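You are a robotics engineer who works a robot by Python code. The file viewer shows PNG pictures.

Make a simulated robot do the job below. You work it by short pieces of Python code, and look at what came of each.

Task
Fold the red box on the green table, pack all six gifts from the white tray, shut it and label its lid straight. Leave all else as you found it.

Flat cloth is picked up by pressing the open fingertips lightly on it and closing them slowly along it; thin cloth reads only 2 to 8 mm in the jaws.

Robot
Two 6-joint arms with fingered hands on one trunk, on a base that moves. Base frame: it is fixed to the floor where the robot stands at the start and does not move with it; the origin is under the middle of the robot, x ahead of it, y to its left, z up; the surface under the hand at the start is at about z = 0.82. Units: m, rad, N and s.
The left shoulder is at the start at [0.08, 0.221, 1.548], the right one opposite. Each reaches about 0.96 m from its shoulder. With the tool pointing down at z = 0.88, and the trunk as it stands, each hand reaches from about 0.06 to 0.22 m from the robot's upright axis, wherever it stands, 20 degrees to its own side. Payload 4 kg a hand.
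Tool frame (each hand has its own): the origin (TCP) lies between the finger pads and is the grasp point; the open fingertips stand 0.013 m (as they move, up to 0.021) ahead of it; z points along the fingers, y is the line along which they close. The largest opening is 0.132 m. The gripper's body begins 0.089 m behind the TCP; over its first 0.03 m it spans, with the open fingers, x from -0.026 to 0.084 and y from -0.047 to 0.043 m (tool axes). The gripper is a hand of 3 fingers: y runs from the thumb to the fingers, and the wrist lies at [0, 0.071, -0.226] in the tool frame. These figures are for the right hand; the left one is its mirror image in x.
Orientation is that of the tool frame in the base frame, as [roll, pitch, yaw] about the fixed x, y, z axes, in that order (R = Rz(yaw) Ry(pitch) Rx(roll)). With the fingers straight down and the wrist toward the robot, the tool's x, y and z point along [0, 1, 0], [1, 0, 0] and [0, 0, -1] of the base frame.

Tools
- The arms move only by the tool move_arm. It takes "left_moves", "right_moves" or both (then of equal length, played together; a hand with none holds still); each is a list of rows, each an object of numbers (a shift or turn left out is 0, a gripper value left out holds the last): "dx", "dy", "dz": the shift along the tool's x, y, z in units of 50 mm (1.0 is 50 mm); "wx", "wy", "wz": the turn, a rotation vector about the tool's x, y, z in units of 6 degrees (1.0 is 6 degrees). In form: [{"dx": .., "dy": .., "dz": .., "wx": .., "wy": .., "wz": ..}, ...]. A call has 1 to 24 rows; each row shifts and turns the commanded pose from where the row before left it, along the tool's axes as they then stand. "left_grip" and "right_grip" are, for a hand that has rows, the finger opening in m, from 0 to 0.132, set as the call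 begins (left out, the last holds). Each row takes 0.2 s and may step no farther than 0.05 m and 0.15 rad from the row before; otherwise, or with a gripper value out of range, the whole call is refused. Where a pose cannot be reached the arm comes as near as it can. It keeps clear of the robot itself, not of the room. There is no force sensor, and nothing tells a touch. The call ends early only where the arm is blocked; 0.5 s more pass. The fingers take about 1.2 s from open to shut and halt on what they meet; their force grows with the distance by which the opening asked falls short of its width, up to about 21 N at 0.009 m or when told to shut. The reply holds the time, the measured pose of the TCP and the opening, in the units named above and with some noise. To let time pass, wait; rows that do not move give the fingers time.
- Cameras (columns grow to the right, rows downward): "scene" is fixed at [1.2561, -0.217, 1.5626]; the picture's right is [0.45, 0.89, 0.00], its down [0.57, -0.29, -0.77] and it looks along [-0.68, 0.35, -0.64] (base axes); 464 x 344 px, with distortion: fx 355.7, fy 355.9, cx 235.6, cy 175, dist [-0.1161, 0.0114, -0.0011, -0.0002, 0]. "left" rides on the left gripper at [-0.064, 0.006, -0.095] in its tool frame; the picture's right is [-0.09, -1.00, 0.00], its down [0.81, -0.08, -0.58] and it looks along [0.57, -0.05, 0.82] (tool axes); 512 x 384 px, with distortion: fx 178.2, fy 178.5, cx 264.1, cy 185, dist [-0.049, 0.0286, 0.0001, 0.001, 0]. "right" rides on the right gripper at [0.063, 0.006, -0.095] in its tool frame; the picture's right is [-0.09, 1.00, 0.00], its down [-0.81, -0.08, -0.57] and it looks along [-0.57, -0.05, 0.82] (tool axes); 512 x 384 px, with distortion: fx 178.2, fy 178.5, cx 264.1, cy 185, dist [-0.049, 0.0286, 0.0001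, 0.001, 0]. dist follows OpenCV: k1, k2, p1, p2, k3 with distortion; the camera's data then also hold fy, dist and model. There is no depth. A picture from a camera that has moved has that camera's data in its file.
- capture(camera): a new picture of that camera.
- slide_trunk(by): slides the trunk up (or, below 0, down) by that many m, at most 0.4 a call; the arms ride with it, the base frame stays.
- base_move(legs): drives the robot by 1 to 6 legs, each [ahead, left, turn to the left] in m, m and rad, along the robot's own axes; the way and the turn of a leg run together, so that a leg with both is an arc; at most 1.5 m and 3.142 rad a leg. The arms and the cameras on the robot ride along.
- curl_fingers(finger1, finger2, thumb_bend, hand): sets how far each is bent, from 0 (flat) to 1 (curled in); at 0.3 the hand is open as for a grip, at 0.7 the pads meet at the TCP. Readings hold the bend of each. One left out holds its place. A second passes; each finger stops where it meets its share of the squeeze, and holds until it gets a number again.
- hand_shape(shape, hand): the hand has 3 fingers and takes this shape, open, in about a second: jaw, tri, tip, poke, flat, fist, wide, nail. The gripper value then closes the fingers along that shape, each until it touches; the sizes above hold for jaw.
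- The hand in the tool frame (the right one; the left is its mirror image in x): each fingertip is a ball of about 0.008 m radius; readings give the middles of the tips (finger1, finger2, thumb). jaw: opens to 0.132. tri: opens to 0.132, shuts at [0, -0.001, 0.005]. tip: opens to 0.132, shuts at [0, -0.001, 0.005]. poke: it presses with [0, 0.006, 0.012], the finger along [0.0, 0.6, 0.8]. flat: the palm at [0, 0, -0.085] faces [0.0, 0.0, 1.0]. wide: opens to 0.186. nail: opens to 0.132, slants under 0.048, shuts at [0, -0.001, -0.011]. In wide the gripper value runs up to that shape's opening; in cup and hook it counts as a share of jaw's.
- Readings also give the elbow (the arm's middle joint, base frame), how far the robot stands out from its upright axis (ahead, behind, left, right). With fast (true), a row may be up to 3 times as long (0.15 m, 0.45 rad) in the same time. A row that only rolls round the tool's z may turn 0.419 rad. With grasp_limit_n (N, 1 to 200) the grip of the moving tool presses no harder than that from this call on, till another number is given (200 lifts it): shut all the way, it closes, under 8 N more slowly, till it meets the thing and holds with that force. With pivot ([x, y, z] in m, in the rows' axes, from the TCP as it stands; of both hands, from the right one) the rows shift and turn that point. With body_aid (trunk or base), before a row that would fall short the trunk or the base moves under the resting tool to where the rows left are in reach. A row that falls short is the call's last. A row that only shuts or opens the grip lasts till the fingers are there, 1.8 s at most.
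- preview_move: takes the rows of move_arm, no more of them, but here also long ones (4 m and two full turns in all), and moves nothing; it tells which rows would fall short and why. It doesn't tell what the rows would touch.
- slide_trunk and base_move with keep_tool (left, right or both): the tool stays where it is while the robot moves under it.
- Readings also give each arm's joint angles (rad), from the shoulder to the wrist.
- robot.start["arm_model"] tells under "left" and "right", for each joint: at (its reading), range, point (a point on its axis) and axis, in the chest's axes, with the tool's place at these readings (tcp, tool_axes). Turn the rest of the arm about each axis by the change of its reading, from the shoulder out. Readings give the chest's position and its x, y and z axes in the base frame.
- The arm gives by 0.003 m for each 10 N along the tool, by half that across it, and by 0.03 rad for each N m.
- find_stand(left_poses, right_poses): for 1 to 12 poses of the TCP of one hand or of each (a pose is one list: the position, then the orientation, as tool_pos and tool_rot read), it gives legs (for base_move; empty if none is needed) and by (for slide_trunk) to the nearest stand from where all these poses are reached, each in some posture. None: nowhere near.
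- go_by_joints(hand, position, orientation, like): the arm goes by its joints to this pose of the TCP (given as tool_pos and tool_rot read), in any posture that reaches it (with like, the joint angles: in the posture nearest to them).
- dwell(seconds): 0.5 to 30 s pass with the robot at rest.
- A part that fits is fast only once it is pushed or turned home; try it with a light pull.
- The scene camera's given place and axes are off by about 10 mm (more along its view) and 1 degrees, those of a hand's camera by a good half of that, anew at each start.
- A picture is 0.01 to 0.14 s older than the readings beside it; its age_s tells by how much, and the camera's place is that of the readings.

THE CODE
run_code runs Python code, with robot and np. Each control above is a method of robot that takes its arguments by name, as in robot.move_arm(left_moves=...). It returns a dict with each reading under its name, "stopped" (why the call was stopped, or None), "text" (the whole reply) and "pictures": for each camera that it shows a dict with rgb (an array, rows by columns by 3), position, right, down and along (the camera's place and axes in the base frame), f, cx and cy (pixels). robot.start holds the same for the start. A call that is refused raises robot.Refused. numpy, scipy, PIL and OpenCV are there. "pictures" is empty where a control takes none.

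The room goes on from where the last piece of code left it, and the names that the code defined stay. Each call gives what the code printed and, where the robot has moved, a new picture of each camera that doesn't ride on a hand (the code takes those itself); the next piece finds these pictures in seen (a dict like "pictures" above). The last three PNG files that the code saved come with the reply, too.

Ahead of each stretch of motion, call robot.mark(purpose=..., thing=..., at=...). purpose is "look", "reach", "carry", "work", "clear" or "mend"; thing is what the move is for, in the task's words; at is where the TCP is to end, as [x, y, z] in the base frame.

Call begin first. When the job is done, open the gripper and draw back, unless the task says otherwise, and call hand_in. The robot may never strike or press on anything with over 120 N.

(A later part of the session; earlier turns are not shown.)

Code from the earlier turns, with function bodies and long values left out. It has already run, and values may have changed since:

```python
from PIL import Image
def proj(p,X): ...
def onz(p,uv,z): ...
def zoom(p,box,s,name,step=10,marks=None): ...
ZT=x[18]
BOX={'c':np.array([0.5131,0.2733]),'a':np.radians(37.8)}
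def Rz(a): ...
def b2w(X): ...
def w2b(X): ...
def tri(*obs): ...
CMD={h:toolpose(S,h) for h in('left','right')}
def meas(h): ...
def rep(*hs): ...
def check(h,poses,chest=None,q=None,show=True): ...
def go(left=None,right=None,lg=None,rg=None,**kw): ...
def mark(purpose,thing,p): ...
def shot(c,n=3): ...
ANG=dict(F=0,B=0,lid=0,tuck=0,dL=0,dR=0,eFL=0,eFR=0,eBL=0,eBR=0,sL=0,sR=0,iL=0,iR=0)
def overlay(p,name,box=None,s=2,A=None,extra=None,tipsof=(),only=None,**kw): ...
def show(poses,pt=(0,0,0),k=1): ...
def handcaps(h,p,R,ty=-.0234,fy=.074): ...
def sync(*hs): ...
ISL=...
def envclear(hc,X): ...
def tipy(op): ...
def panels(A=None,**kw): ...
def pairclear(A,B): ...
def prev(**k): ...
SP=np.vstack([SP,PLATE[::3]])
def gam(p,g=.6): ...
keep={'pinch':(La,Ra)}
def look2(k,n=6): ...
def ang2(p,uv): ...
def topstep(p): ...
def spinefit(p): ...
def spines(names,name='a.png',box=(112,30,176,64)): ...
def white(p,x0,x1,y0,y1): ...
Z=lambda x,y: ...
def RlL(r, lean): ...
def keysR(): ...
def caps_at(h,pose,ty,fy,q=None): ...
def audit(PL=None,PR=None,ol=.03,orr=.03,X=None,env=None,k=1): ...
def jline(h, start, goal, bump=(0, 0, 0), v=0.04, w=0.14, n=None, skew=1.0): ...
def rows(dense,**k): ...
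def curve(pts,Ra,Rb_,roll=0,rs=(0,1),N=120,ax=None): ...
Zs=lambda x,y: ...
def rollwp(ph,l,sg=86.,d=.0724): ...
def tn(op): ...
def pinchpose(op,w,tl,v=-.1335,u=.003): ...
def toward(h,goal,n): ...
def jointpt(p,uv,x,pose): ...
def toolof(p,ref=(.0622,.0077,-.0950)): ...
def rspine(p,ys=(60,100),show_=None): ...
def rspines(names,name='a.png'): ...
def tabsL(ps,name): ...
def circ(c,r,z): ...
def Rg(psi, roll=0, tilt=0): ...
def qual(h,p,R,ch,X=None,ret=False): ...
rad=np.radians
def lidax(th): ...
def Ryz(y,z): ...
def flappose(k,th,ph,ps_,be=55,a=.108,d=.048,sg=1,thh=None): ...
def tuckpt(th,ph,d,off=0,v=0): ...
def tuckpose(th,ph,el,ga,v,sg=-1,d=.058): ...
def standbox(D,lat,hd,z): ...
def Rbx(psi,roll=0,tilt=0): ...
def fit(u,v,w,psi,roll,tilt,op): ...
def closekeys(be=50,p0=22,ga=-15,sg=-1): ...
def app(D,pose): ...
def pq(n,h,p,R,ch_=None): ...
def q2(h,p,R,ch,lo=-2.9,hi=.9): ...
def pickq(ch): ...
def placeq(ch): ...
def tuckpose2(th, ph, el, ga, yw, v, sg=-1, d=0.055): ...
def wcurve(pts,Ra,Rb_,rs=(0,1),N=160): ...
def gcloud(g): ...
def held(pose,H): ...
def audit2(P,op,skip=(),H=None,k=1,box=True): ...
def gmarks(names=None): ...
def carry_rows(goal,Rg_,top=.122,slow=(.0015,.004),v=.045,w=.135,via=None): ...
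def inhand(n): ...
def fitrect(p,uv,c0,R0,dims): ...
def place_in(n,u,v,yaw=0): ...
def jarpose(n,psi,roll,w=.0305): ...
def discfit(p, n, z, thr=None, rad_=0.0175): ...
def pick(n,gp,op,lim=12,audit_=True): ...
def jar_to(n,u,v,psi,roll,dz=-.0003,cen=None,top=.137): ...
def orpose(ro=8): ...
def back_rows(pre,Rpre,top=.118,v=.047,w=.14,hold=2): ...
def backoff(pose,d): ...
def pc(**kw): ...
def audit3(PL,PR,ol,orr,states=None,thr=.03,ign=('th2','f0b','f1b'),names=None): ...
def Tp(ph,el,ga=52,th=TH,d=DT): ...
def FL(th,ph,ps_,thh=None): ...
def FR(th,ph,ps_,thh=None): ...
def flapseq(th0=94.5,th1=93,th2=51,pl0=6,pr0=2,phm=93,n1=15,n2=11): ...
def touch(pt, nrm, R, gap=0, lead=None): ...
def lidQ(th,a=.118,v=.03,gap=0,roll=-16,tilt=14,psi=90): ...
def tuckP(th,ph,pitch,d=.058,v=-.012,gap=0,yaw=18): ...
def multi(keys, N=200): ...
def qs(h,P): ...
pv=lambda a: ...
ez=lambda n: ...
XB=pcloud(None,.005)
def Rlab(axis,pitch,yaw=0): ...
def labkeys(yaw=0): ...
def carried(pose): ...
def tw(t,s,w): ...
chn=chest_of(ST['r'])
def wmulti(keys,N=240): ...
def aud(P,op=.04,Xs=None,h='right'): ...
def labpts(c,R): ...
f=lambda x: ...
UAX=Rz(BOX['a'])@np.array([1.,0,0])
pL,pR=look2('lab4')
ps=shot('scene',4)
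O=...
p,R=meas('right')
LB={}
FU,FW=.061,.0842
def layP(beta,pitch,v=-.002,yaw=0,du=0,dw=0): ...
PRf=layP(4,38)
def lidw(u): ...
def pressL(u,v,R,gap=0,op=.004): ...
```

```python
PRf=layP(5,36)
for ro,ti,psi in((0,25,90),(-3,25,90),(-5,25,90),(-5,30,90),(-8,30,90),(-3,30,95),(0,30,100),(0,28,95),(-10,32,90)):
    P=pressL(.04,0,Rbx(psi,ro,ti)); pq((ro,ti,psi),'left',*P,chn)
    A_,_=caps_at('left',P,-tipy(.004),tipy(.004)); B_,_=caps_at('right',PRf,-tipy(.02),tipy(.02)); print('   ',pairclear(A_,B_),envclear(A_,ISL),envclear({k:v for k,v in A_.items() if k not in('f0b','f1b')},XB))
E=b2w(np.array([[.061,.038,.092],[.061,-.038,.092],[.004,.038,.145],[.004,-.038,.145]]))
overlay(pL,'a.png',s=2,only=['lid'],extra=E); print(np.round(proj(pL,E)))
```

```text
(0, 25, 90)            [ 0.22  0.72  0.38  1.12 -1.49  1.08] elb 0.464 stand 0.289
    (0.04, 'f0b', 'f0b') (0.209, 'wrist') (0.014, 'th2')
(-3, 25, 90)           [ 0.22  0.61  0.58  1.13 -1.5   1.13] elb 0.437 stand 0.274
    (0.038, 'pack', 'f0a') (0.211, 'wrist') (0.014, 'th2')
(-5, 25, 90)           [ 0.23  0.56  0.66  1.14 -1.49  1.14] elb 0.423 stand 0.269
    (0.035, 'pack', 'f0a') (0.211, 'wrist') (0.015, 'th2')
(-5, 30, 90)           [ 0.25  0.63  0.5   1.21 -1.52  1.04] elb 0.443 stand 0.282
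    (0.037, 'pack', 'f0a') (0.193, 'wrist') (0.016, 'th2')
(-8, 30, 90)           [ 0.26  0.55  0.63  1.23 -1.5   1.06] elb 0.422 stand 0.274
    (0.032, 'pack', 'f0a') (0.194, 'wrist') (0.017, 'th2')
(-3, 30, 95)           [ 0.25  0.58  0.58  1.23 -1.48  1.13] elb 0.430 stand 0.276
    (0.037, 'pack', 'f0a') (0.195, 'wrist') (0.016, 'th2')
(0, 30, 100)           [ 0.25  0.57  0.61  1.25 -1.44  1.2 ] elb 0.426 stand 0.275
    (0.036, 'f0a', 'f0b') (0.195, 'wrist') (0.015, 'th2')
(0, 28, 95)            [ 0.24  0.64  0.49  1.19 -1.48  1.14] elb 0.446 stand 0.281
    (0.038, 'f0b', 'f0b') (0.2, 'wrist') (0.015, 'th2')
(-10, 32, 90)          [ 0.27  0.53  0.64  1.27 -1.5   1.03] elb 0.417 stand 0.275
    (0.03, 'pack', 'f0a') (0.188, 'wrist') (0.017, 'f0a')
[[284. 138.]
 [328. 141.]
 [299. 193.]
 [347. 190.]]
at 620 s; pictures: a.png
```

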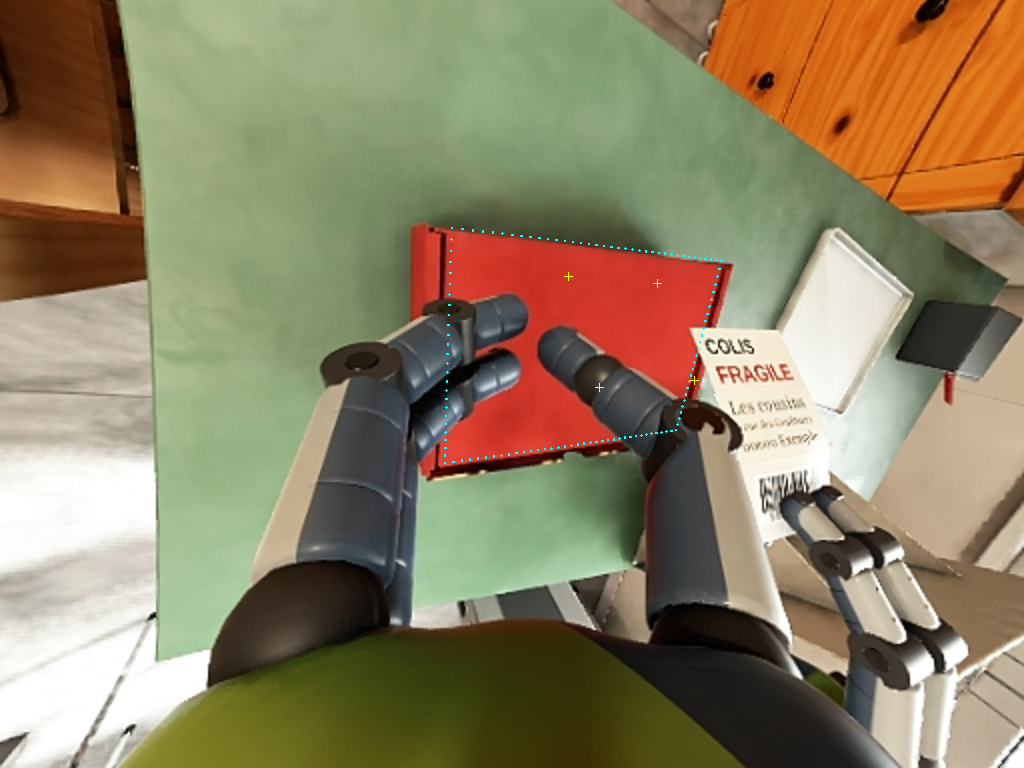

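```python
HOV=layP(43,20,dw=.010)
p0,Ra=CMD['right']; m=(p0+HOV[0])/2
PR=rows(wcurve([p0,np.r_[(p0*.3+HOV[0]*.7)[:2],m[2]],HOV[0]],Ra,HOV[1]),v=.016)
show(PR); check('right',PR); audit3(None,PR,.004,0,thr=.05)
mark('carry','label',layP(5,36)[0])
r=go(right=PR); rep('right')
pL,pR=look2('lab5'); ps=shot('scene',4)
E=b2w(np.array([[.061,.038,.094],[.061,-.038,.094]]))
overlay(pR,'a.png',s=2,only=['lid'],extra=E)
overlay(pL,'b.png',box=(195,100,400,260),s=5,only=['lid'],extra=E)
overlay(ps,'c.png',box=(215,90,330,200),s=8,only=['lid'],extra=E)
```

```text
[[-35, -37, 221], [-33, -29, 213], [-30, -20, 203], [-27, -13, 191], [-26, -7, 179], [-24, -3, 167], [-24, -2, 161]]
right 7 rows: ik err 0.0000 margin 0.71 max step 0.07 stand clear 0.112 (row 6) min|q6| 1.12 end q [-0.9   0.34  1.11 -0.42 -1.12  0.95]
{'Rbox': (0.046, 'th1', 6)}
right tcp(box) [-23.9  -1.3 160.5] err [-0.   0.7 -0.7] [-0.1 -0.1 -0.2] open 0.0001 bend [0.71, 0.71, 0.71] q [-0.91  0.34  1.12 -0.43 -1.12  0.96]
    tips(box) [[-18.0, 10.9, 163.5], [-18.4, -13.4, 163.1], [-23.2, -1.0, 152.7]] local [[12.2, 4.8, 4.5], [-12.1, 4.3, 4.4], [0.4, -7.1, 3.4]]
t 622.4 chest [0.0148, -0.0533, 1.5433] base [0.0116, -0.0524, 0.302]
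at 622 s; pictures: scene, a.png, b.png, c.png
```

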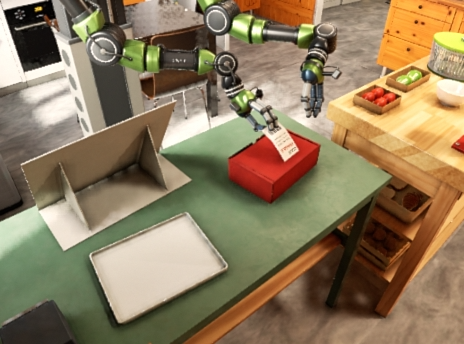

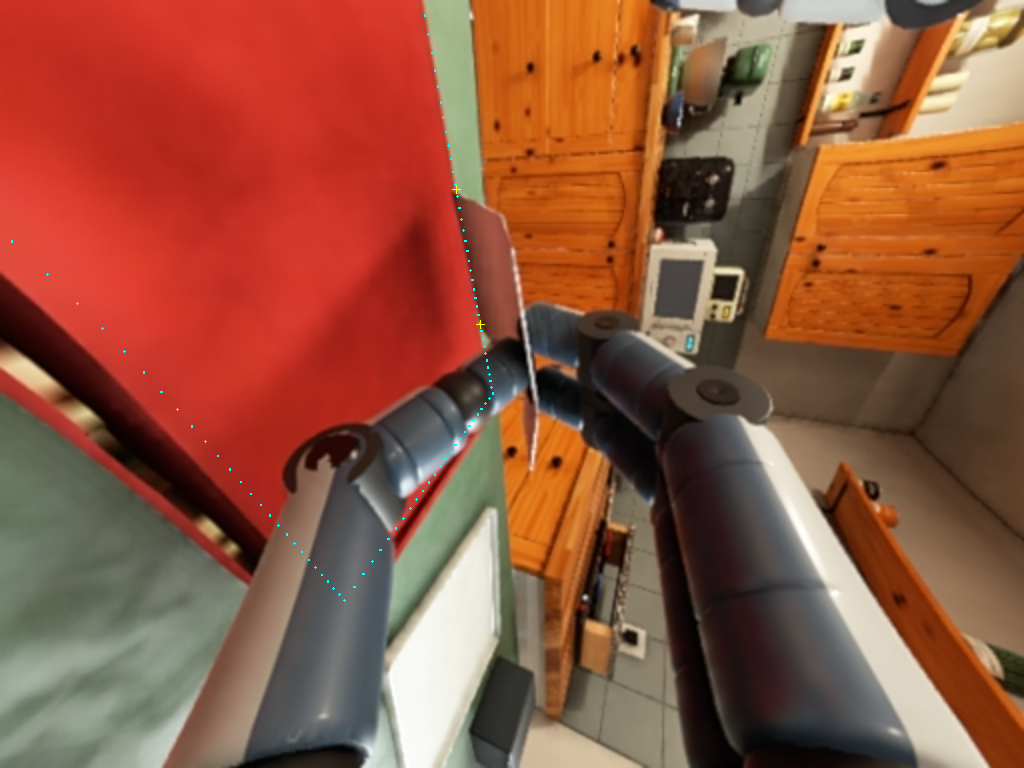

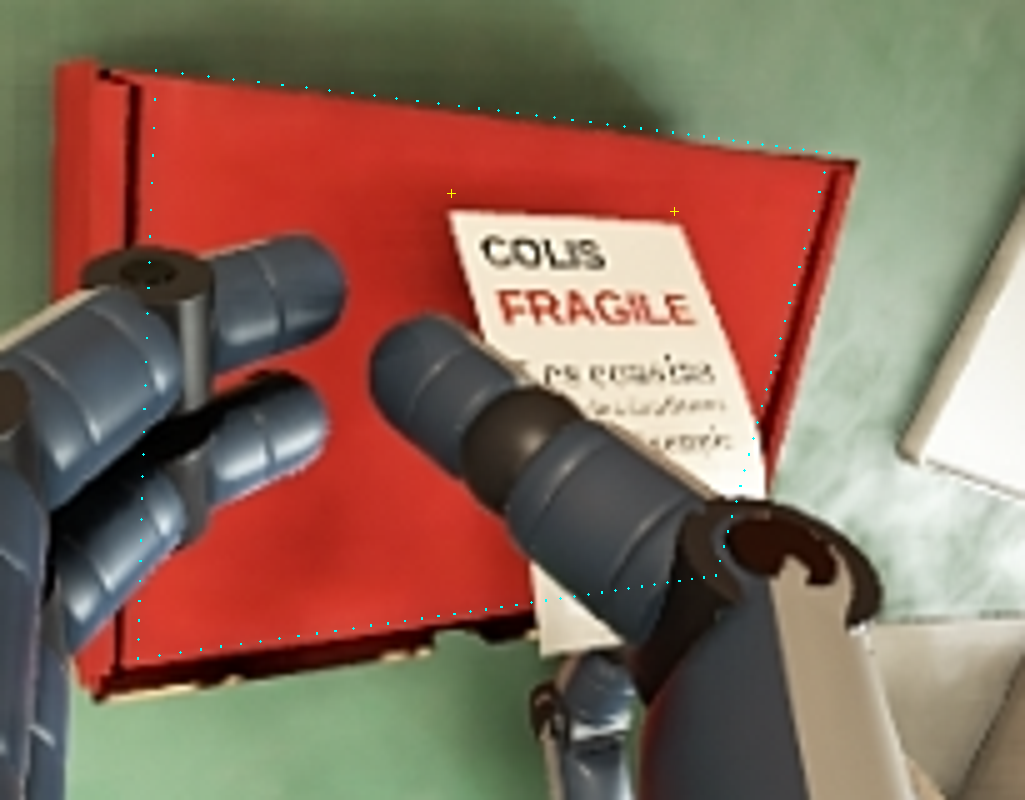

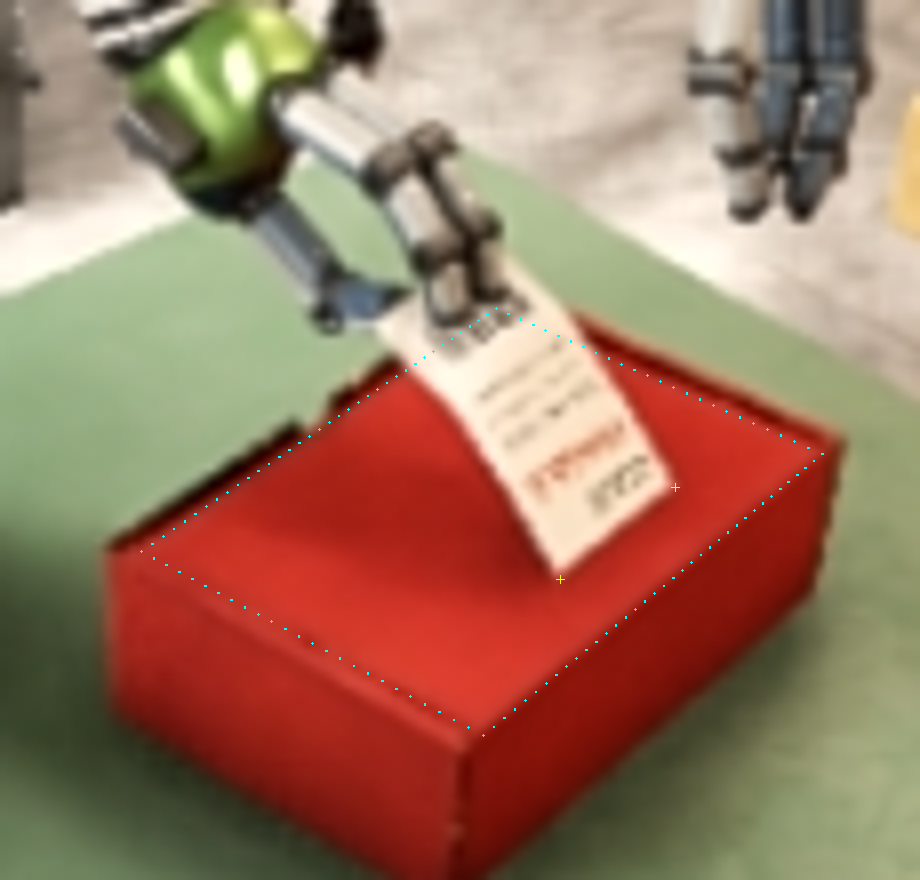

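```python
from scipy.ndimage import map_coordinates
def edge(p,A,B,ch='g',n=30,half=4,sign=0):
    # sub-pixel edge near the box-frame segment A-B; returns pixel points
    im=p['rgb'].astype(float); I={'g':im[...,1],'rg':im[...,0]-im[...,1],'r':im[...,0]}[ch]
    uv=proj(p,b2w(np.linspace(A,B,n))); t=np.gradient(uv,axis=0); t/=np.linalg.norm(t,axis=1)[:,None]; nr=t[:,::-1]*[1,-1]; s=np.arange(-half,half+.01,.1); out=[]
    for c,m in zip(uv,nr):
        P=c+s[:,None]*m; g=np.gradient(map_coordinates(I,[P[:,1],P[:,0]],order=3,mode='nearest')); g=np.abs(g) if sign==0 else sign*g
        i=g.argmax(); k=(np.abs(s-s[i])<1.3)&(g>.4*g[i]); out.append(c+m*(s[k]@g[k]/g[k].sum()))
    return np.array(out)
def lineon(p,uv,w,name=''):
    X=w2b(onz(p,uv,ZT+w))[:,:2]
    for _ in range(2):
        c=X.mean(0); d=np.linalg.svd(X-c)[2][0]; res=(X-c)@[-d[1],d[0]]; X=X[np.abs(res)<=max(2*res.std(),1e-5)]
    a=(np.degrees(np.arctan2(d[1],d[0]))+45)%90-45; print('%-18s'%name,'mid',np.round(c*1000,1),'skew %.2f'%a,'rms mm %.2f'%(res.std()*1000)); return c,a
for nm,p in(('left',pL),('scene',ps)):
    lineon(p,edge(p,(.083,.09,.084),(.083,-.1,.084),'rg' if nm=='left' else 'r',half=3),.084,nm+' lid back')
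    for w in(.092,.097): lineon(p,edge(p,(.058,.033,.095),(.058,-.033,.095),'g',half=4),w,nm+' label far')
lineon(pR,edge(pR,(.083,.1,.084),(.083,.055,.084),'rg',half=4),.084,'right lid back')
for k,o in {'FL':[(pL,(195+448/5-.5,100+210/5-.5)),(ps,(215+675/8-.5,90+483/8-.5))],'FR':[(pL,(195+684/5-.5,100+224/5-.5)),(ps,(215+557/8-.5,90+576/8-.5))]}.items():
    X,e=tri(*o); print(k,np.round(w2b(X)*1000,1),e)
```

```text
left lid back      mid [81.2 -2.1] skew -0.46 rms mm 0.14
left label far     mid [56.9 -3.1] skew 0.72 rms mm 0.12
left label far     mid [57.4  0.7] skew 0.72 rms mm 0.11
scene lid back     mid [84.2 -6.4] skew -0.34 rms mm 0.22
scene label far    mid [57.4  2.4] skew -0.25 rms mm 0.17
scene label far    mid [60.8 -3.4] skew -0.25 rms mm 0.17
right lid back     mid [77.4 76.8] skew -0.90 rms mm 0.07
FL [58.2 39.4 94.8] 0.0014
FR [ 59.  -39.6  96.5] 0.0014
at 622 s; pictures: none, as the robot has not moved
```

```python
FU=.060
def layP(beta,pitch,v=-.001,yaw=-.6,du=0,dw=0):
    a=rad(pitch+5.6); H1=np.array([FU-.0773*np.cos(rad(beta)),FW+.0773*np.sin(rad(beta))]); P=H1+.0257*np.array([-np.cos(a),np.sin(a)])
    R=Rlab(UAX,pitch,yaw); return b2w((P[0]+du,v,P[1]+dw))-R@[0,-.001,.004],R
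DEN=[CMD['right']]+[layP(b,20+16*(43-b)/39) for b in np.linspace(43,4,40)]
PR=rows(DEN,v=.007,w=.05)
show(PR); check('right',PR); audit3(None,PR,.004,0,thr=.05,ign=()); prev(right=PR)
r=go(right=PR); rep('right')
pL,pR=look2('lab6'); ps=shot('scene',4)
E=b2w(np.array([[.06,.038,.0845],[.06,-.038,.0845],[.021,.038,.0845],[.021,-.038,.0845],[-.017,.038,.089],[-.017,-.038,.089]]))
overlay(pR,'a.png',box=(100,20,340,280),s=4,only=['lid'],extra=E)
overlay(pL,'b.png',box=(195,100,400,260),s=5,only=['lid'],extra=E)
overlay(ps,'c.png',box=(215,90,330,200),s=8,only=['lid'],extra=E)
```

```text
[[-24, -2, 158], [-23, -1, 153], [-26, -1, 147], [-30, -1, 142], [-33, -1, 137], [-36, -1, 131], [-38, -1, 125], [-39, -1, 118], [-39, -1, 113], [-39, -1, 110]]
right 10 rows: ik err 0.0000 margin 0.79 max step 0.04 stand clear 0.103 (row 9) min|q6| 1.09 end q [-0.86  0.43  0.96 -0.18 -1.22  0.85]
{'Rbox': (0.008, 'th1', 9)}
every row is in reach
right 
right tcp(box) [-38.6  -0.3 110.3] err [0.4 0.7 0.5] [-0.1 -0.3 -0.1] open 0.0001 bend [0.71, 0.71, 0.71] q [-0.87  0.42  0.98 -0.19 -1.23  0.85]
    tips(box) [[-32.0, 11.8, 111.6], [-32.6, -12.5, 111.2], [-40.0, 0.1, 102.5]] local [[12.2, 4.8, 4.5], [-12.1, 4.3, 4.4], [0.4, -7.1, 3.4]]
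t 624.8 chest [0.014, -0.0529, 1.5442] base [0.0116, -0.0524, 0.302]
at 625 s; pictures: scene, a.png, b.png, c.png
```

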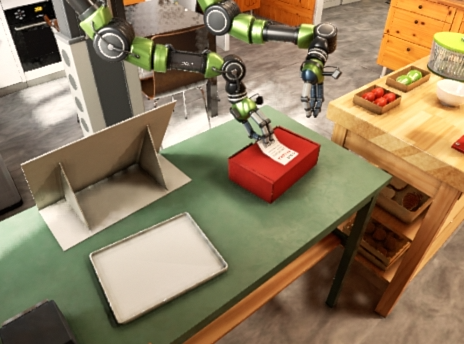

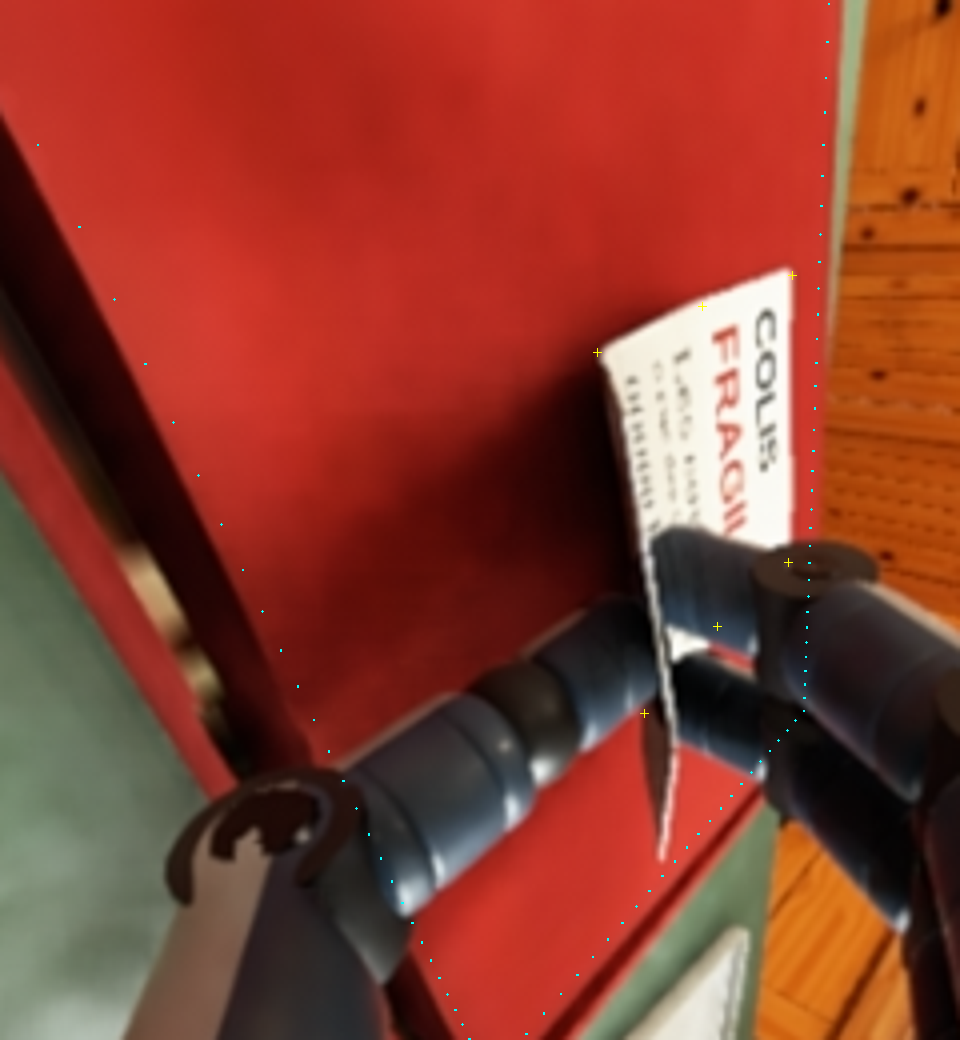

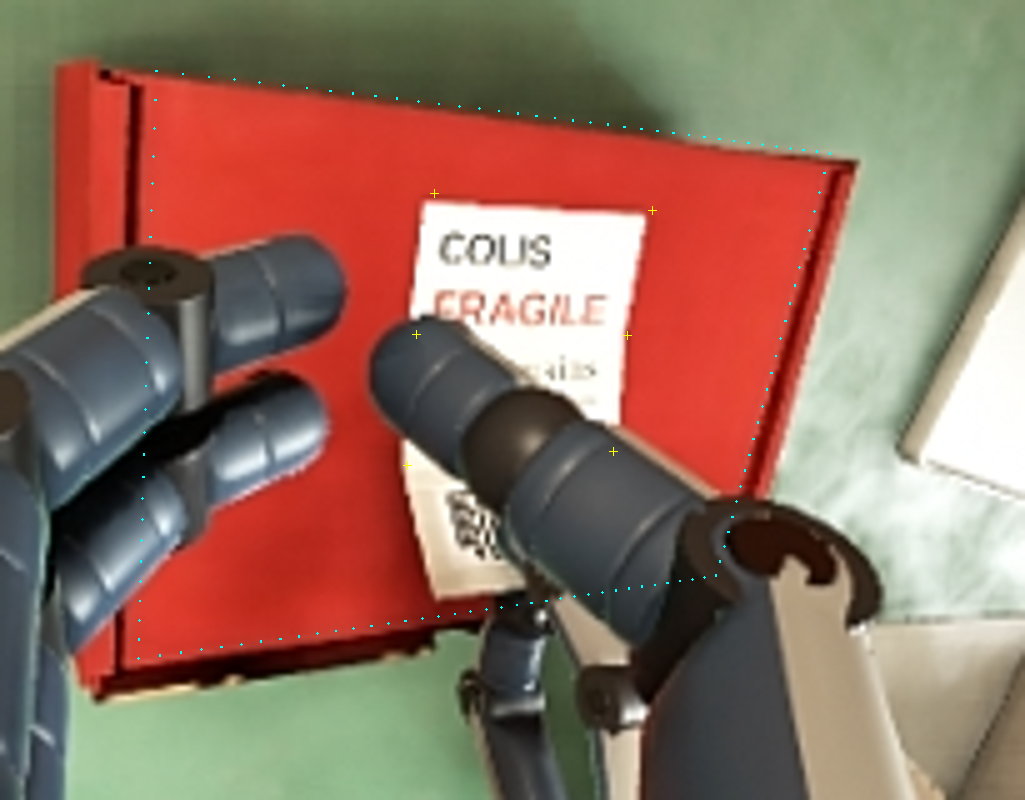

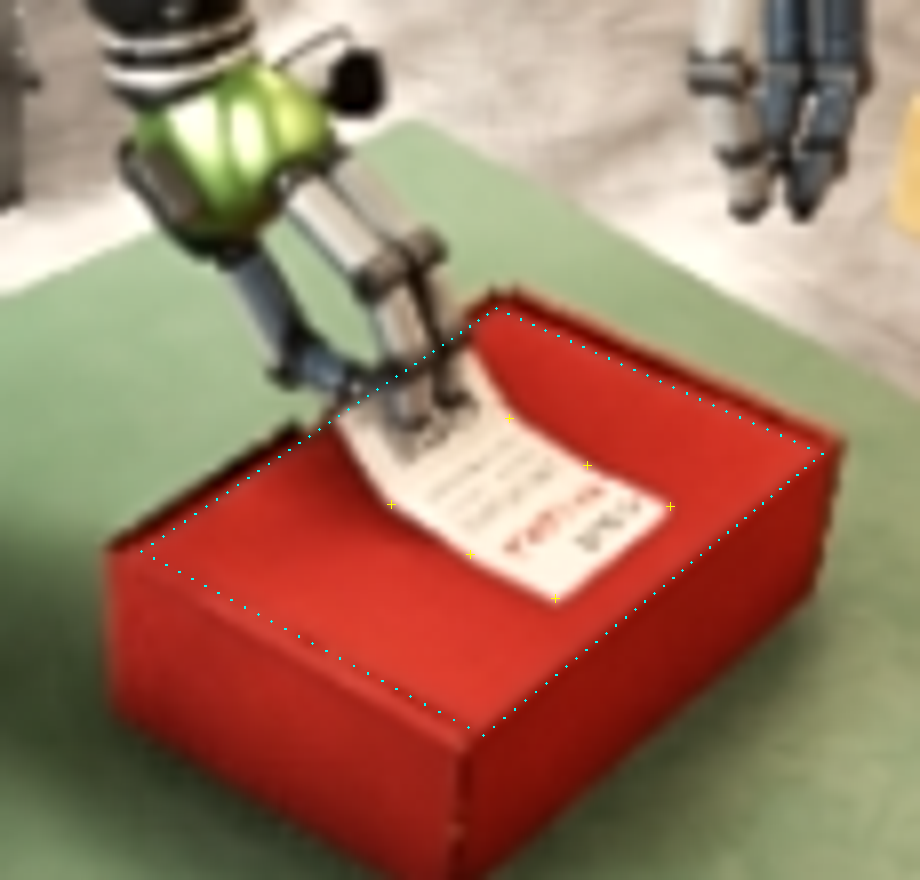

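```python
def skews(pL,ps,ulo=.025,pR=None):
    if pL is not None:
        lineon(pL,edge(pL,(.083,.09,.084),(.083,-.1,.084),'rg',half=3),.084,'left lid back')
        lineon(pL,edge(pL,(.059,.033,.0845),(.059,-.031,.0845),'g',half=4),.0845,'left label far')
        lineon(pL,edge(pL,(.054,-.037,.0845),(ulo,-.037,.0845),'g',half=4),.0845,'left label right')
    lineon(ps,edge(ps,(.083,.09,.084),(.083,-.1,.084),'r',half=3),.084,'scene lid back')
    lineon(ps,edge(ps,(.06,.033,.0845),(.06,-.033,.0845),'g',half=3),.0845,'scene label far')
    lineon(ps,edge(ps,(.054,-.038,.0845),(ulo,-.038,.0845),'g',half=3),.0845,'scene label right')
    lineon(ps,edge(ps,(.054,.038,.0845),(ulo,.038,.0845),'g',half=3),.0845,'scene label left')
skews(pL,ps)
lineon(pR,edge(pR,(.083,.1,.084),(.083,-.0,.084),'rg',half=4),.084,'right lid back')
lineon(pR,edge(pR,(.06,.034,.0845),(.06,-.025,.0845),'g',half=3),.0845,'right label far')
lineon(pR,edge(pR,(.055,.039,.0845),(.025,.039,.0845),'g',half=3),.0845,'right label left')
sync('left')
RL=Rbx(93,-2,27)
for P in (pressL(.04,0,RL),pressL(.04,-.026,RL),pressL(.04,.026,RL),pressL(0,-.026,RL),pressL(-.037,-.026,RL),pressL(-.037,.026,RL)): pq('','left',*P,chn)
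PZ=pressL(.04,0,RL,gap=.006); p0,Ra=CMD['left']
PL=rows(wcurve([p0,b2w((.041,.055,.15)),b2w((.04,.018,.118)),PZ[0]],Ra,RL,rs=(0,.85)),v=.022)
show(PL); check('left',PL); audit3(PL,None,.004,0,thr=.06); prev(left=PL)
```

```text
left lid back      mid [81.3  1.4] skew -0.47 rms mm 0.12
left label far     mid [58.2  1.2] skew 0.72 rms mm 0.13
left label right   mid [ 39.2 -36.4] skew 1.17 rms mm 0.19
scene lid back     mid [84.2 -3.5] skew -0.36 rms mm 0.14
scene label far    mid [62. -1.] skew 0.03 rms mm 0.20
scene label right  mid [ 40.  -39.7] skew 1.65 rms mm 0.05
scene label left   mid [39.5 38. ] skew 1.58 rms mm 0.34
right lid back     mid [81.7 53.7] skew -1.87 rms mm 0.40
right label far    mid [60.2  4.4] skew 2.95 rms mm 0.53
right label left   mid [40.2 39.6] skew 0.69 rms mm 0.05
                       [ 0.24  0.61  0.56  1.17 -1.49  1.14] elb 0.437 stand 0.276
                       [ 0.19  0.59  0.61  1.19 -1.45  1.18] elb 0.428 stand 0.264
                       [ 0.28  0.64  0.5   1.16 -1.51  1.1 ] elb 0.448 stand 0.290
                       [ 0.2   0.4   0.91  1.17 -1.51  1.29] elb 0.373 stand 0.258
                       [ 0.21  0.27  1.1   1.17 -1.54  1.34] elb 0.331 stand 0.237
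                       [ 0.32  0.31  1.06  1.15 -1.63  1.28] elb 0.346 stand 0.276
[[40, 98, 185], [41, 84, 174], [41, 68, 160], [41, 51, 147], [40, 36, 132], [40, 19, 119], [40, 2, 111], [40, -7, 109]]
left 8 rows: ik err 0.0000 margin 0.35 max step 0.13 stand clear 0.269 (row 7) min|q6| 1.50 end q [ 0.23  0.58  0.63  1.17 -1.5   1.18]
{'Lbox': (0.028, 'f0a', 7), 'Rbox': (0.008, 'th1', 0), 'pair': (0.039, 'f0b', 'f0b', 7)}
every row is in reach
left
at 625 s; pictures: scene
```

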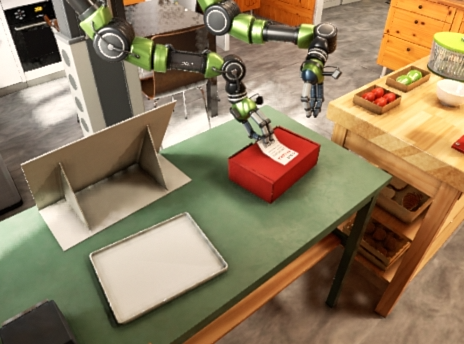

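```python
PP=pressL(.04,0,RL,gap=-.003)
DEN=wcurve([p0,b2w((.041,.055,.15)),b2w((.04,.012,.122)),PZ[0]],Ra,RL,rs=(0,.85))
PL=rows(DEN,v=.022)+[pressL(.04,0,RL,gap=g) for g in(.002,-.001,-.003)]
show(PL); mark('work','label',PP[0])
r=go(left=PL); rep()
pL,pR=look2('lab7'); ps=shot('scene',4)
overlay(pR,'a.png',box=(100,20,340,280),s=4,only=['lid'],extra=E)
overlay(pL,'b.png',s=2,only=['lid'],extra=E)
overlay(ps,'c.png',box=(215,70,345,200),s=7,only=['lid'],extra=E)
```

```text
[[40, 99, 185], [41, 85, 173], [41, 68, 160], [41, 51, 147], [41, 34, 136], [40, 16, 125], [40, 1, 114], [40, -7, 109], [40, -7, 105], [40, -7, 102], [40, -7, 100]]
left tcp(box) [39.2 -7.2 98.9] err [-0.9 -0.5 -0.6] [-0.1 -0.  -0.1] open 0.004 bend [0.69, 0.69, 0.69] q [ 0.23  0.58  0.61  1.17 -1.49  1.16]
    tips(box) [[51.1, 0.4, 89.6], [27.3, -1.7, 89.4], [39.9, -19.4, 101.0]] local [[-12.1, 10.5, 5.5], [11.8, 9.8, 5.3], [0.0, -11.8, 3.7]]
right tcp(box) [-38.3  -0.5 110.5] err [0.6 0.5 0.7] [-0.  -0.3 -0. ] open 0.0001 bend [0.71, 0.71, 0.71] q [-0.87  0.42  0.98 -0.19 -1.23  0.85]
    tips(box) [[-31.7, 11.6, 111.8], [-32.4, -12.7, 111.4], [-39.7, -0.1, 102.7]] local [[12.2, 4.8, 4.5], [-12.1, 4.3, 4.4], [0.4, -7.1, 3.4]]
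t 628.0 chest [0.0145, -0.0534, 1.5441] base [0.0116, -0.0524, 0.302]
at 628 s; pictures: scene, a.png, b.png, c.png
```

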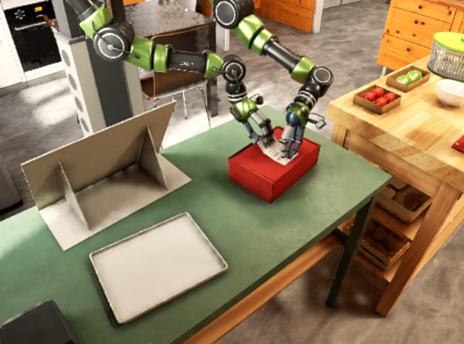

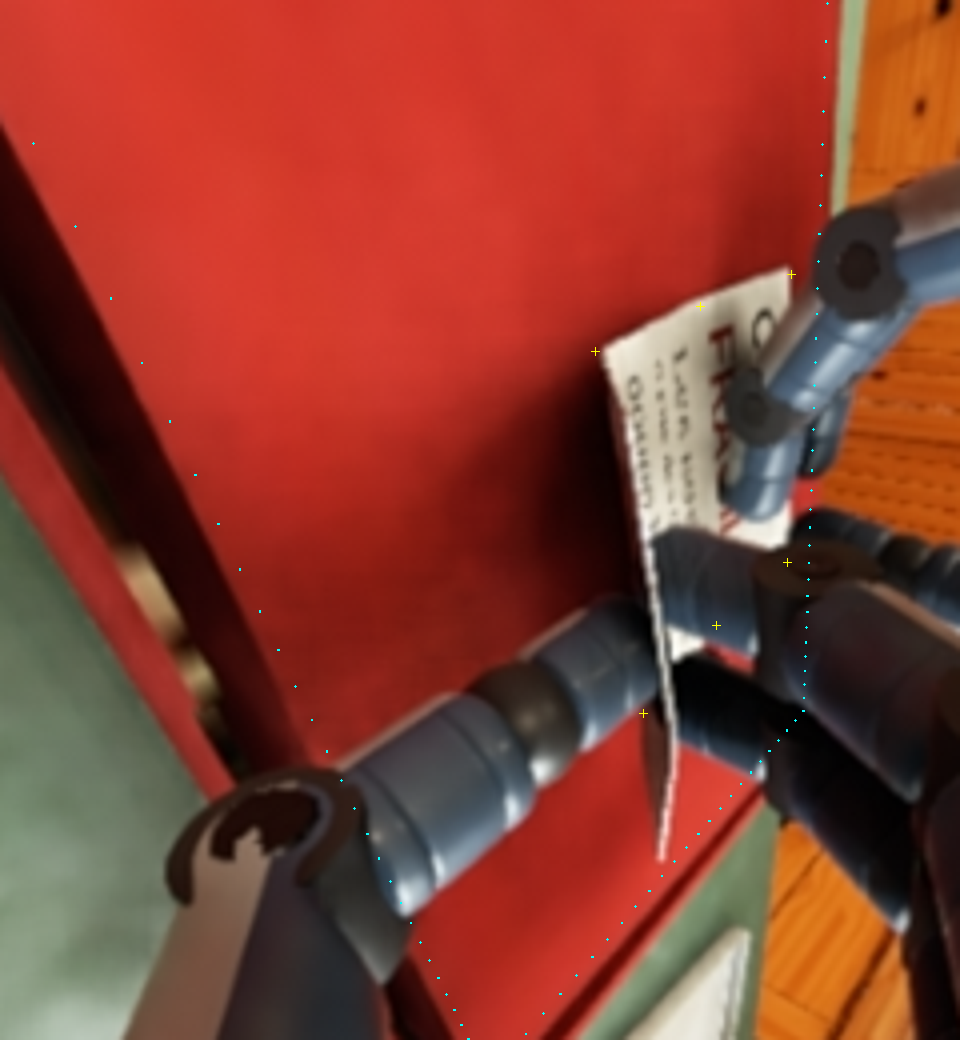

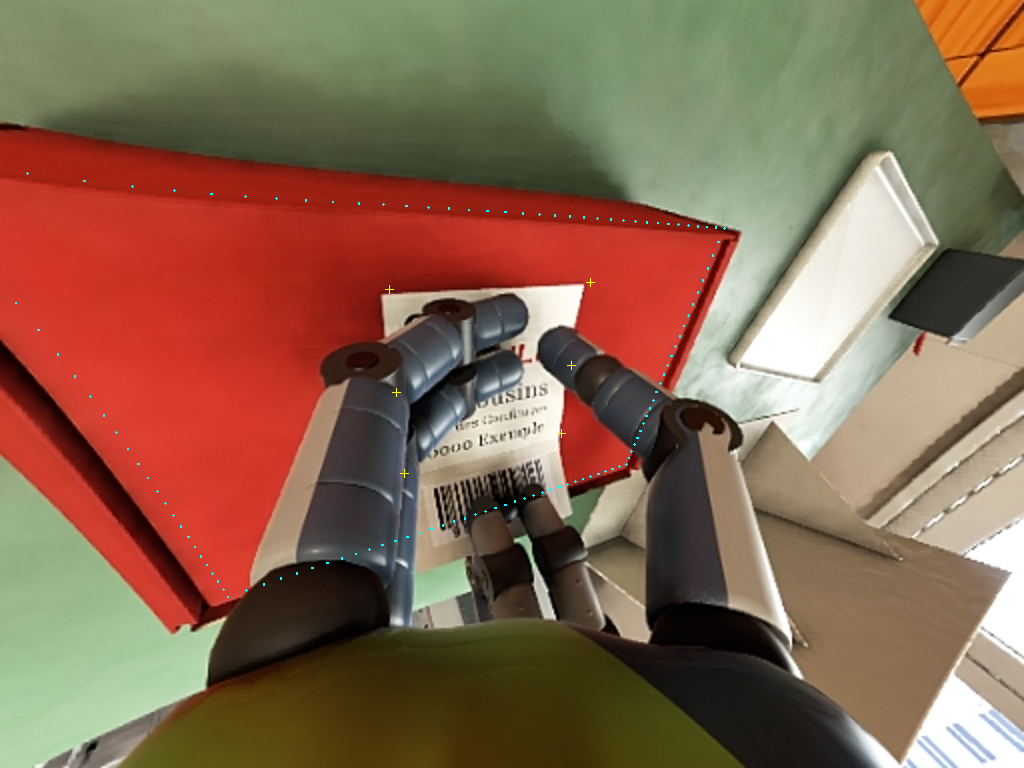

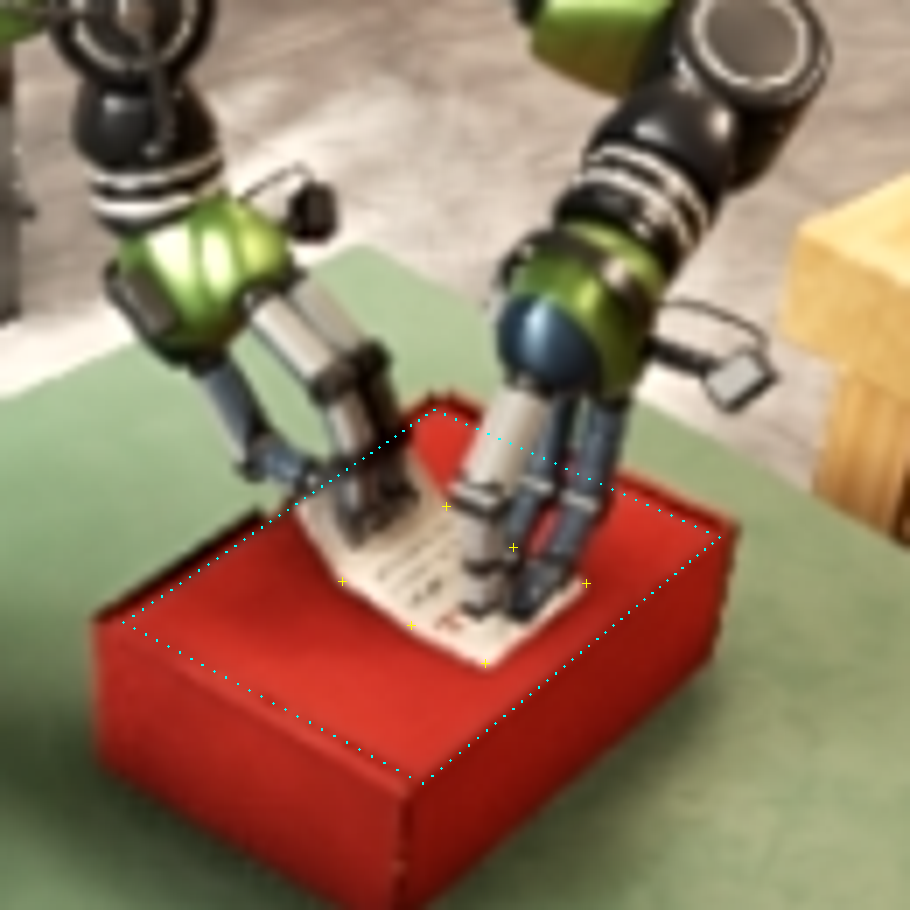

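```python
Q=panels(None)
for k in Q:
    if any(s in k for s in('lid','dust','tuck','df','tk')) or True: print(k,np.round(Q[k]*1000).astype(int).tolist())
print(ANG)
def lidfront(p,vs=(.045,.0),u=-.081):
    uv=edge(p,(u,vs[0],.081),(u,vs[1],.081),'r',half=7,n=20); return uv
for k in('lab6','lab7'):
    p=keep[k][1]; uv=lidfront(p); print(k,np.round(uv[[0,10,19]],1).tolist(),np.round(np.polyfit(uv[:,1],uv[:,0],1)@[120,1],2))
a,b=keep['lab6'][1]['rgb'].astype(float),keep['lab7'][1]['rgb'].astype(float)
Image.fromarray(np.clip(128+2*(b-a),0,255).astype(np.uint8)).resize((1024,768),Image.BICUBIC).save('a.png')
Image.fromarray(gam(keep['lab7'][1],.6)['rgb'] if isinstance(gam(keep['lab7'][1],.6),dict) else gam(keep['lab7'][1],.6)).resize((1024,768),Image.BICUBIC).save('b.png')
```

```text
base [[-81, -124, 1], [81, -124, 1], [81, 124, 1], [-81, 124, 1]]
F [[-81, -122, 1], [-85, -122, 80], [-85, 122, 80], [-81, 122, 1]]
eFL [[-81, 122, 6], [-7, 122, 9], [-4, 122, 14], [-6, 122, 67], [-32, 122, 78], [-85, 122, 79]]
eFR [[-81, -122, 6], [-7, -122, 9], [-4, -122, 14], [-6, -122, 67], [-32, -122, 78], [-85, -122, 79]]
B [[81, -122, 1], [83, -122, 80], [83, 122, 80], [81, 122, 1]]
eBL [[81, 122, 6], [7, 122, 8], [3, 122, 12], [5, 122, 66], [30, 122, 77], [83, 122, 79]]
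eBR [[81, -122, 6], [7, -122, 8], [3, -122, 12], [5, -122, 66], [30, -122, 77], [83, -122, 79]]
lid [[83, -113, 80], [-78, -113, 78], [-78, 113, 78], [83, 113, 80]]
tuck [[-78, -109, 78], [-80, -109, 24], [-80, -103, 10], [-81, -89, 4], [-81, 89, 4], [-80, 103, 10], [-80, 109, 24], [-78, 109, 78]]
dL [[81, 113, 80], [78, 114, 65], [69, 114, 50], [49, 115, 32], [14, 115, 9], [-46, 115, 9], [-71, 113, 78]]
dR [[81, -113, 80], [78, -114, 65], [69, -114, 50], [49, -115, 32], [14, -115, 9], [-46, -115, 9], [-71, -113, 78]]
sL [[-84, 124, 1], [-84, 124, 81], [84, 124, 81], [84, 124, 1]]
iL [[-80, 118, 81], [-78, 118, 3], [-58, 118, 3], [-57, 118, 0], [-31, 118, 0], [-30, 118, 3], [30, 118, 3], [31, 118, 0], [57, 118, 0], [58, 118, 3], [78, 118, 3], [80, 118, 81]]
sR [[-84, -124, 1], [-84, -124, 81], [84, -124, 81], [84, -124, 1]]
iR [[-80, -118, 81], [-78, -118, 3], [-58, -118, 3], [-57, -118, 0], [-31, -118, 0], [-30, -118, 3], [30, -118, 3], [31, -118, 0], [57, -118, 0], [58, -118, 3], [78, -118, 3], [80, -118, 81]]
{'F': 87.31243454185035, 'B': 88.4385205637079, 'lid': 92.4, 'tuck': 87.0, 'dL': 88.0, 'dR': 88.0, 'eFL': 90.0, 'eFR': 90.0, 'eBL': 90.0, 'eBR': 90.0, 'sL': 90.0, 'sR': 90.0, 'iL': 180.0, 'iR': 180.0}
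lab6 [[138.2, 125.1], [160.8, 172.4], [176.2, 204.3]] 136.03
lab7 [[137.2, 125.0], [160.1, 172.3], [174.7, 204.7]] 135.05
at 628 s; pictures: a.png, b.png
```

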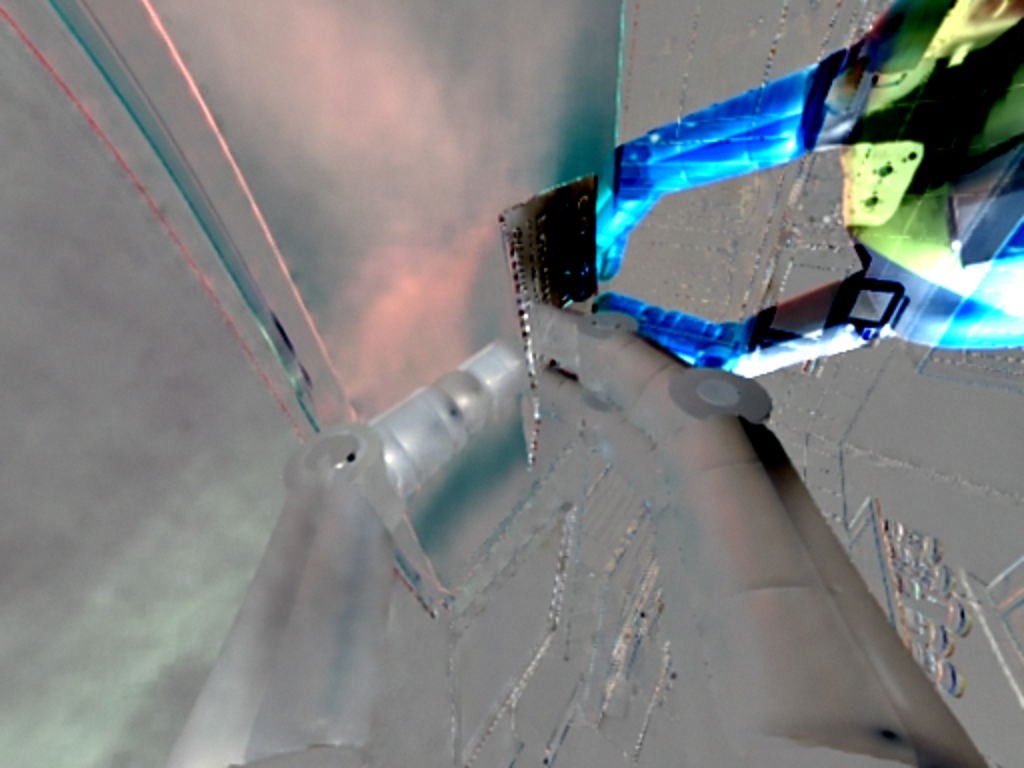

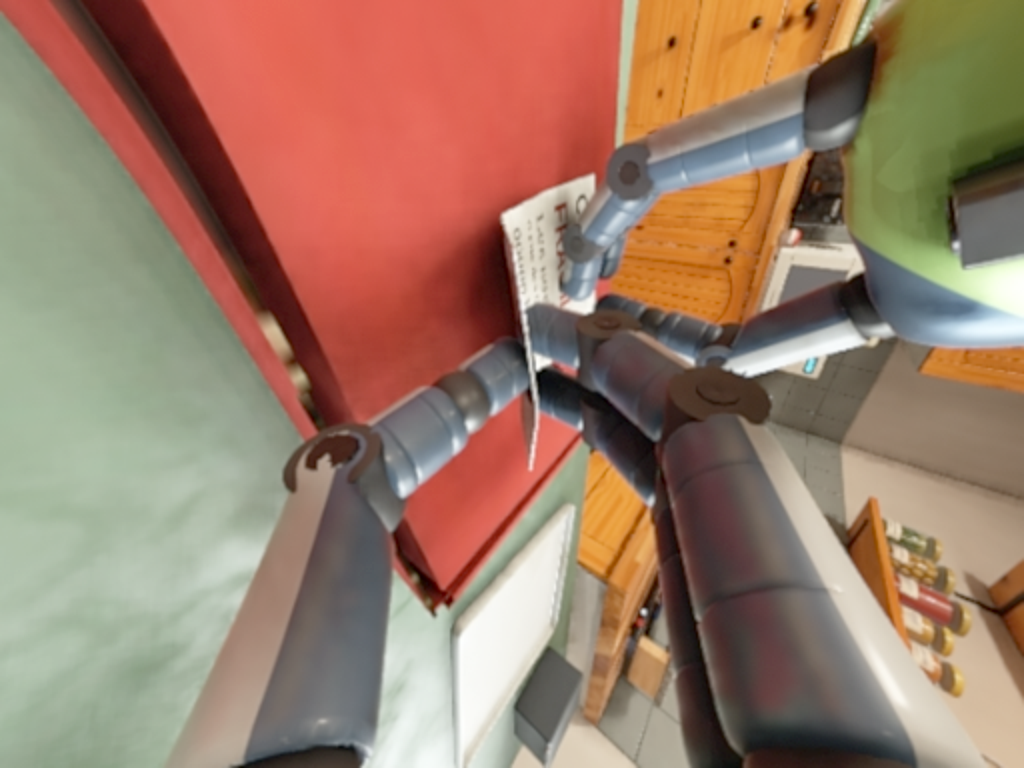

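```python
p0,Ra=CMD['right']; b0=w2b(p0)
RPK=(b2w((-.135,-.075,.175)),Rlab(UAX,30,0))
DEN=wcurve([p0,b2w(b0+[-.006,0,.003]),b2w(b0+[-.022,0,.004]),b2w(b0+[-.042,0,.007]),b2w(b0+[-.062,-.008,.02])],Ra,Ra)
PR=[(b2w(b0+[0,0,.001]),Ra),(b2w(b0+[-.001,0,.002]),Ra)]+rows(DEN[3:],v=.011)
show(PR); check('right',PR)
PL=[pressL(.04,0,RL,gap=g) for g in(-.0045,-.0055)]
audit3(PL,PR,.004,.012,thr=.05,ign=()); prev(left=PL,right=PR)
# pair clearance for the coming strokes with the right hand drawn back
for nm,P in(('end',PR[-1]),('park',RPK),('park2',(b2w((-.12,-.11,.17)),Rlab(UAX,30,0)))):
    B_,q=caps_at('right',P,-tipy(.012),tipy(.012)); print(nm,envclear(B_,SP),[pairclear(caps_at('left',pressL(u,v,RL),-tipy(.004),tipy(.004))[0],B_) for u,v in((-.038,0),(-.038,-.029))])
```

```text
[[-39, -1, 111], [-40, -1, 112], [-44, -1, 113], [-53, -1, 113], [-63, -1, 114], [-73, -1, 115], [-83, -1, 117], [-92, -4, 122], [-98, -7, 127], [-101, -9, 130]]
right 10 rows: ik err 0.0000 margin 0.63 max step 0.05 stand clear 0.103 (row 0) min|q6| 1.22 end q [-0.94  0.26  1.27 -0.19 -1.37  0.9 ]
{'Lbox': (-0.001, 'f0b', 1), 'Rbox': (0.008, 'th1', 0), 'pair': (0.038, 'pack', 'f0a', 0)}
every row is in reach
left 
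end (0.126, 'fore') [(0.018, 'fore', 'wrist'), (0.003, 'fore', 'wrist')]
park (0.077, 'pack') [(0.072, 'fore', 'wrist'), (0.061, 'fore', 'wrist')]
park2 (0.04, 'pack') [(0.083, 'th1', 'f0b'), (0.066, 'th1', 'f0b')]
at 628 s; pictures: scene
```

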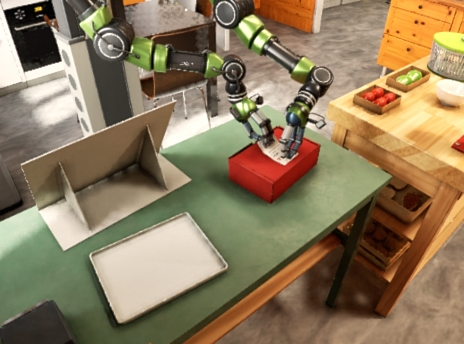

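```python
DEN=wcurve([b2w(b0+[-.001,0,.002]),b2w(b0+[-.022,0,.004]),b2w(b0+[-.042,0,.007]),b2w(b0+[-.068,-.02,.028]),RPK[0]],Ra,RPK[1],rs=(.35,1))
sl=np.r_[0,np.cumsum(np.linalg.norm(np.diff([p for p,R in DEN],axis=0),axis=1))]
steps=np.array([.005,.009,.011,.012,.015,.02,.024,.024,.018,.009]); cs=np.cumsum(steps); cs=np.where(np.arange(len(cs))<5,cs,cs[4]+(cs-cs[4])*(sl[-1]-cs[4])/(cs[-1]-cs[4]))
PR=[(b2w(b0+[0,0,.001]),Ra),(b2w(b0+[-.001,0,.002]),Ra)]+[DEN[min(len(DEN)-1,int(np.searchsorted(sl,c)))] for c in cs]; PR[-1]=RPK
show(PR); check('right',PR); audit3(PL,PR,.004,.012,thr=.05,ign=()); prev(left=PL,right=PR)
mark('clear','label',RPK[0])
r=go(left=PL,right=PR,rg=.012); rep()
pL,pR=look2('lab8'); ps=shot('scene',4)
E=b2w(np.array([[u,v,lidw(u)+.0006] for u in(.06,.021,-.018,-.057) for v in(.038,-.038)]))
overlay(pR,'a.png',box=(80,0,340,220),s=4,only=['lid'],extra=E)
overlay(pL,'b.png',s=2,only=['lid'],extra=E)
overlay(ps,'c.png',box=(215,70,345,200),s=7,only=['lid'],extra=E)
```

```text
[[-39, -1, 111], [-40, -1, 112], [-46, -1, 112], [-54, -1, 113], [-66, -1, 114], [-78, 0, 116], [-90, -5, 122], [-104, -16, 134], [-115, -34, 148], [-125, -53, 161], [-132, -68, 171], [-135, -75, 175]]
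right 12 rows: ik err 0.0000 margin 0.56 max step 0.12 stand clear 0.083 (row 11) min|q6| 1.22 end q [-0.93  0.01  1.67 -0.26 -1.45  0.86]
{'Lbox': (-0.001, 'f0b', 1), 'Rbox': (0.008, 'th1', 0), 'pair': (0.038, 'pack', 'f0a', 0)}
every row is in reach
left 
left tcp(box) [40.4 -7.8 98.5] err [ 0.2 -1.1  1.5] [-0.1 -0.  -0.1] open 0.0038 bend [0.69, 0.69, 0.69] q [ 0.23  0.6   0.58  1.17 -1.49  1.14]
    tips(box) [[52.3, -0.2, 89.2], [27.8, -3.5, 89.1], [41.1, -20.0, 100.6]] local [[-12.1, 10.5, 5.5], [12.6, 8.7, 5.7], [0.0, -11.8, 3.7]]
right tcp(box) [-137.   -75.5  176.8] err [-2.  -0.5  1.8] [-0.1 -0.1  0.2] open 0.0114 bend [0.66, 0.67, 0.67] q [-0.94  0.    1.68 -0.27 -1.45  0.86]
    tips(box) [[-124.9, -63.7, 186.7], [-125.8, -87.7, 186.6], [-140.2, -76.0, 160.2]] local [[11.8, 14.6, 5.6], [-12.2, 14.0, 4.8], [-0.4, -16.0, 5.4]]
t 631.2 chest [0.0124, -0.0559, 1.5433] base [0.0116, -0.0524, 0.302]
at 631 s; pictures: scene, a.png, b.png, c.png
```

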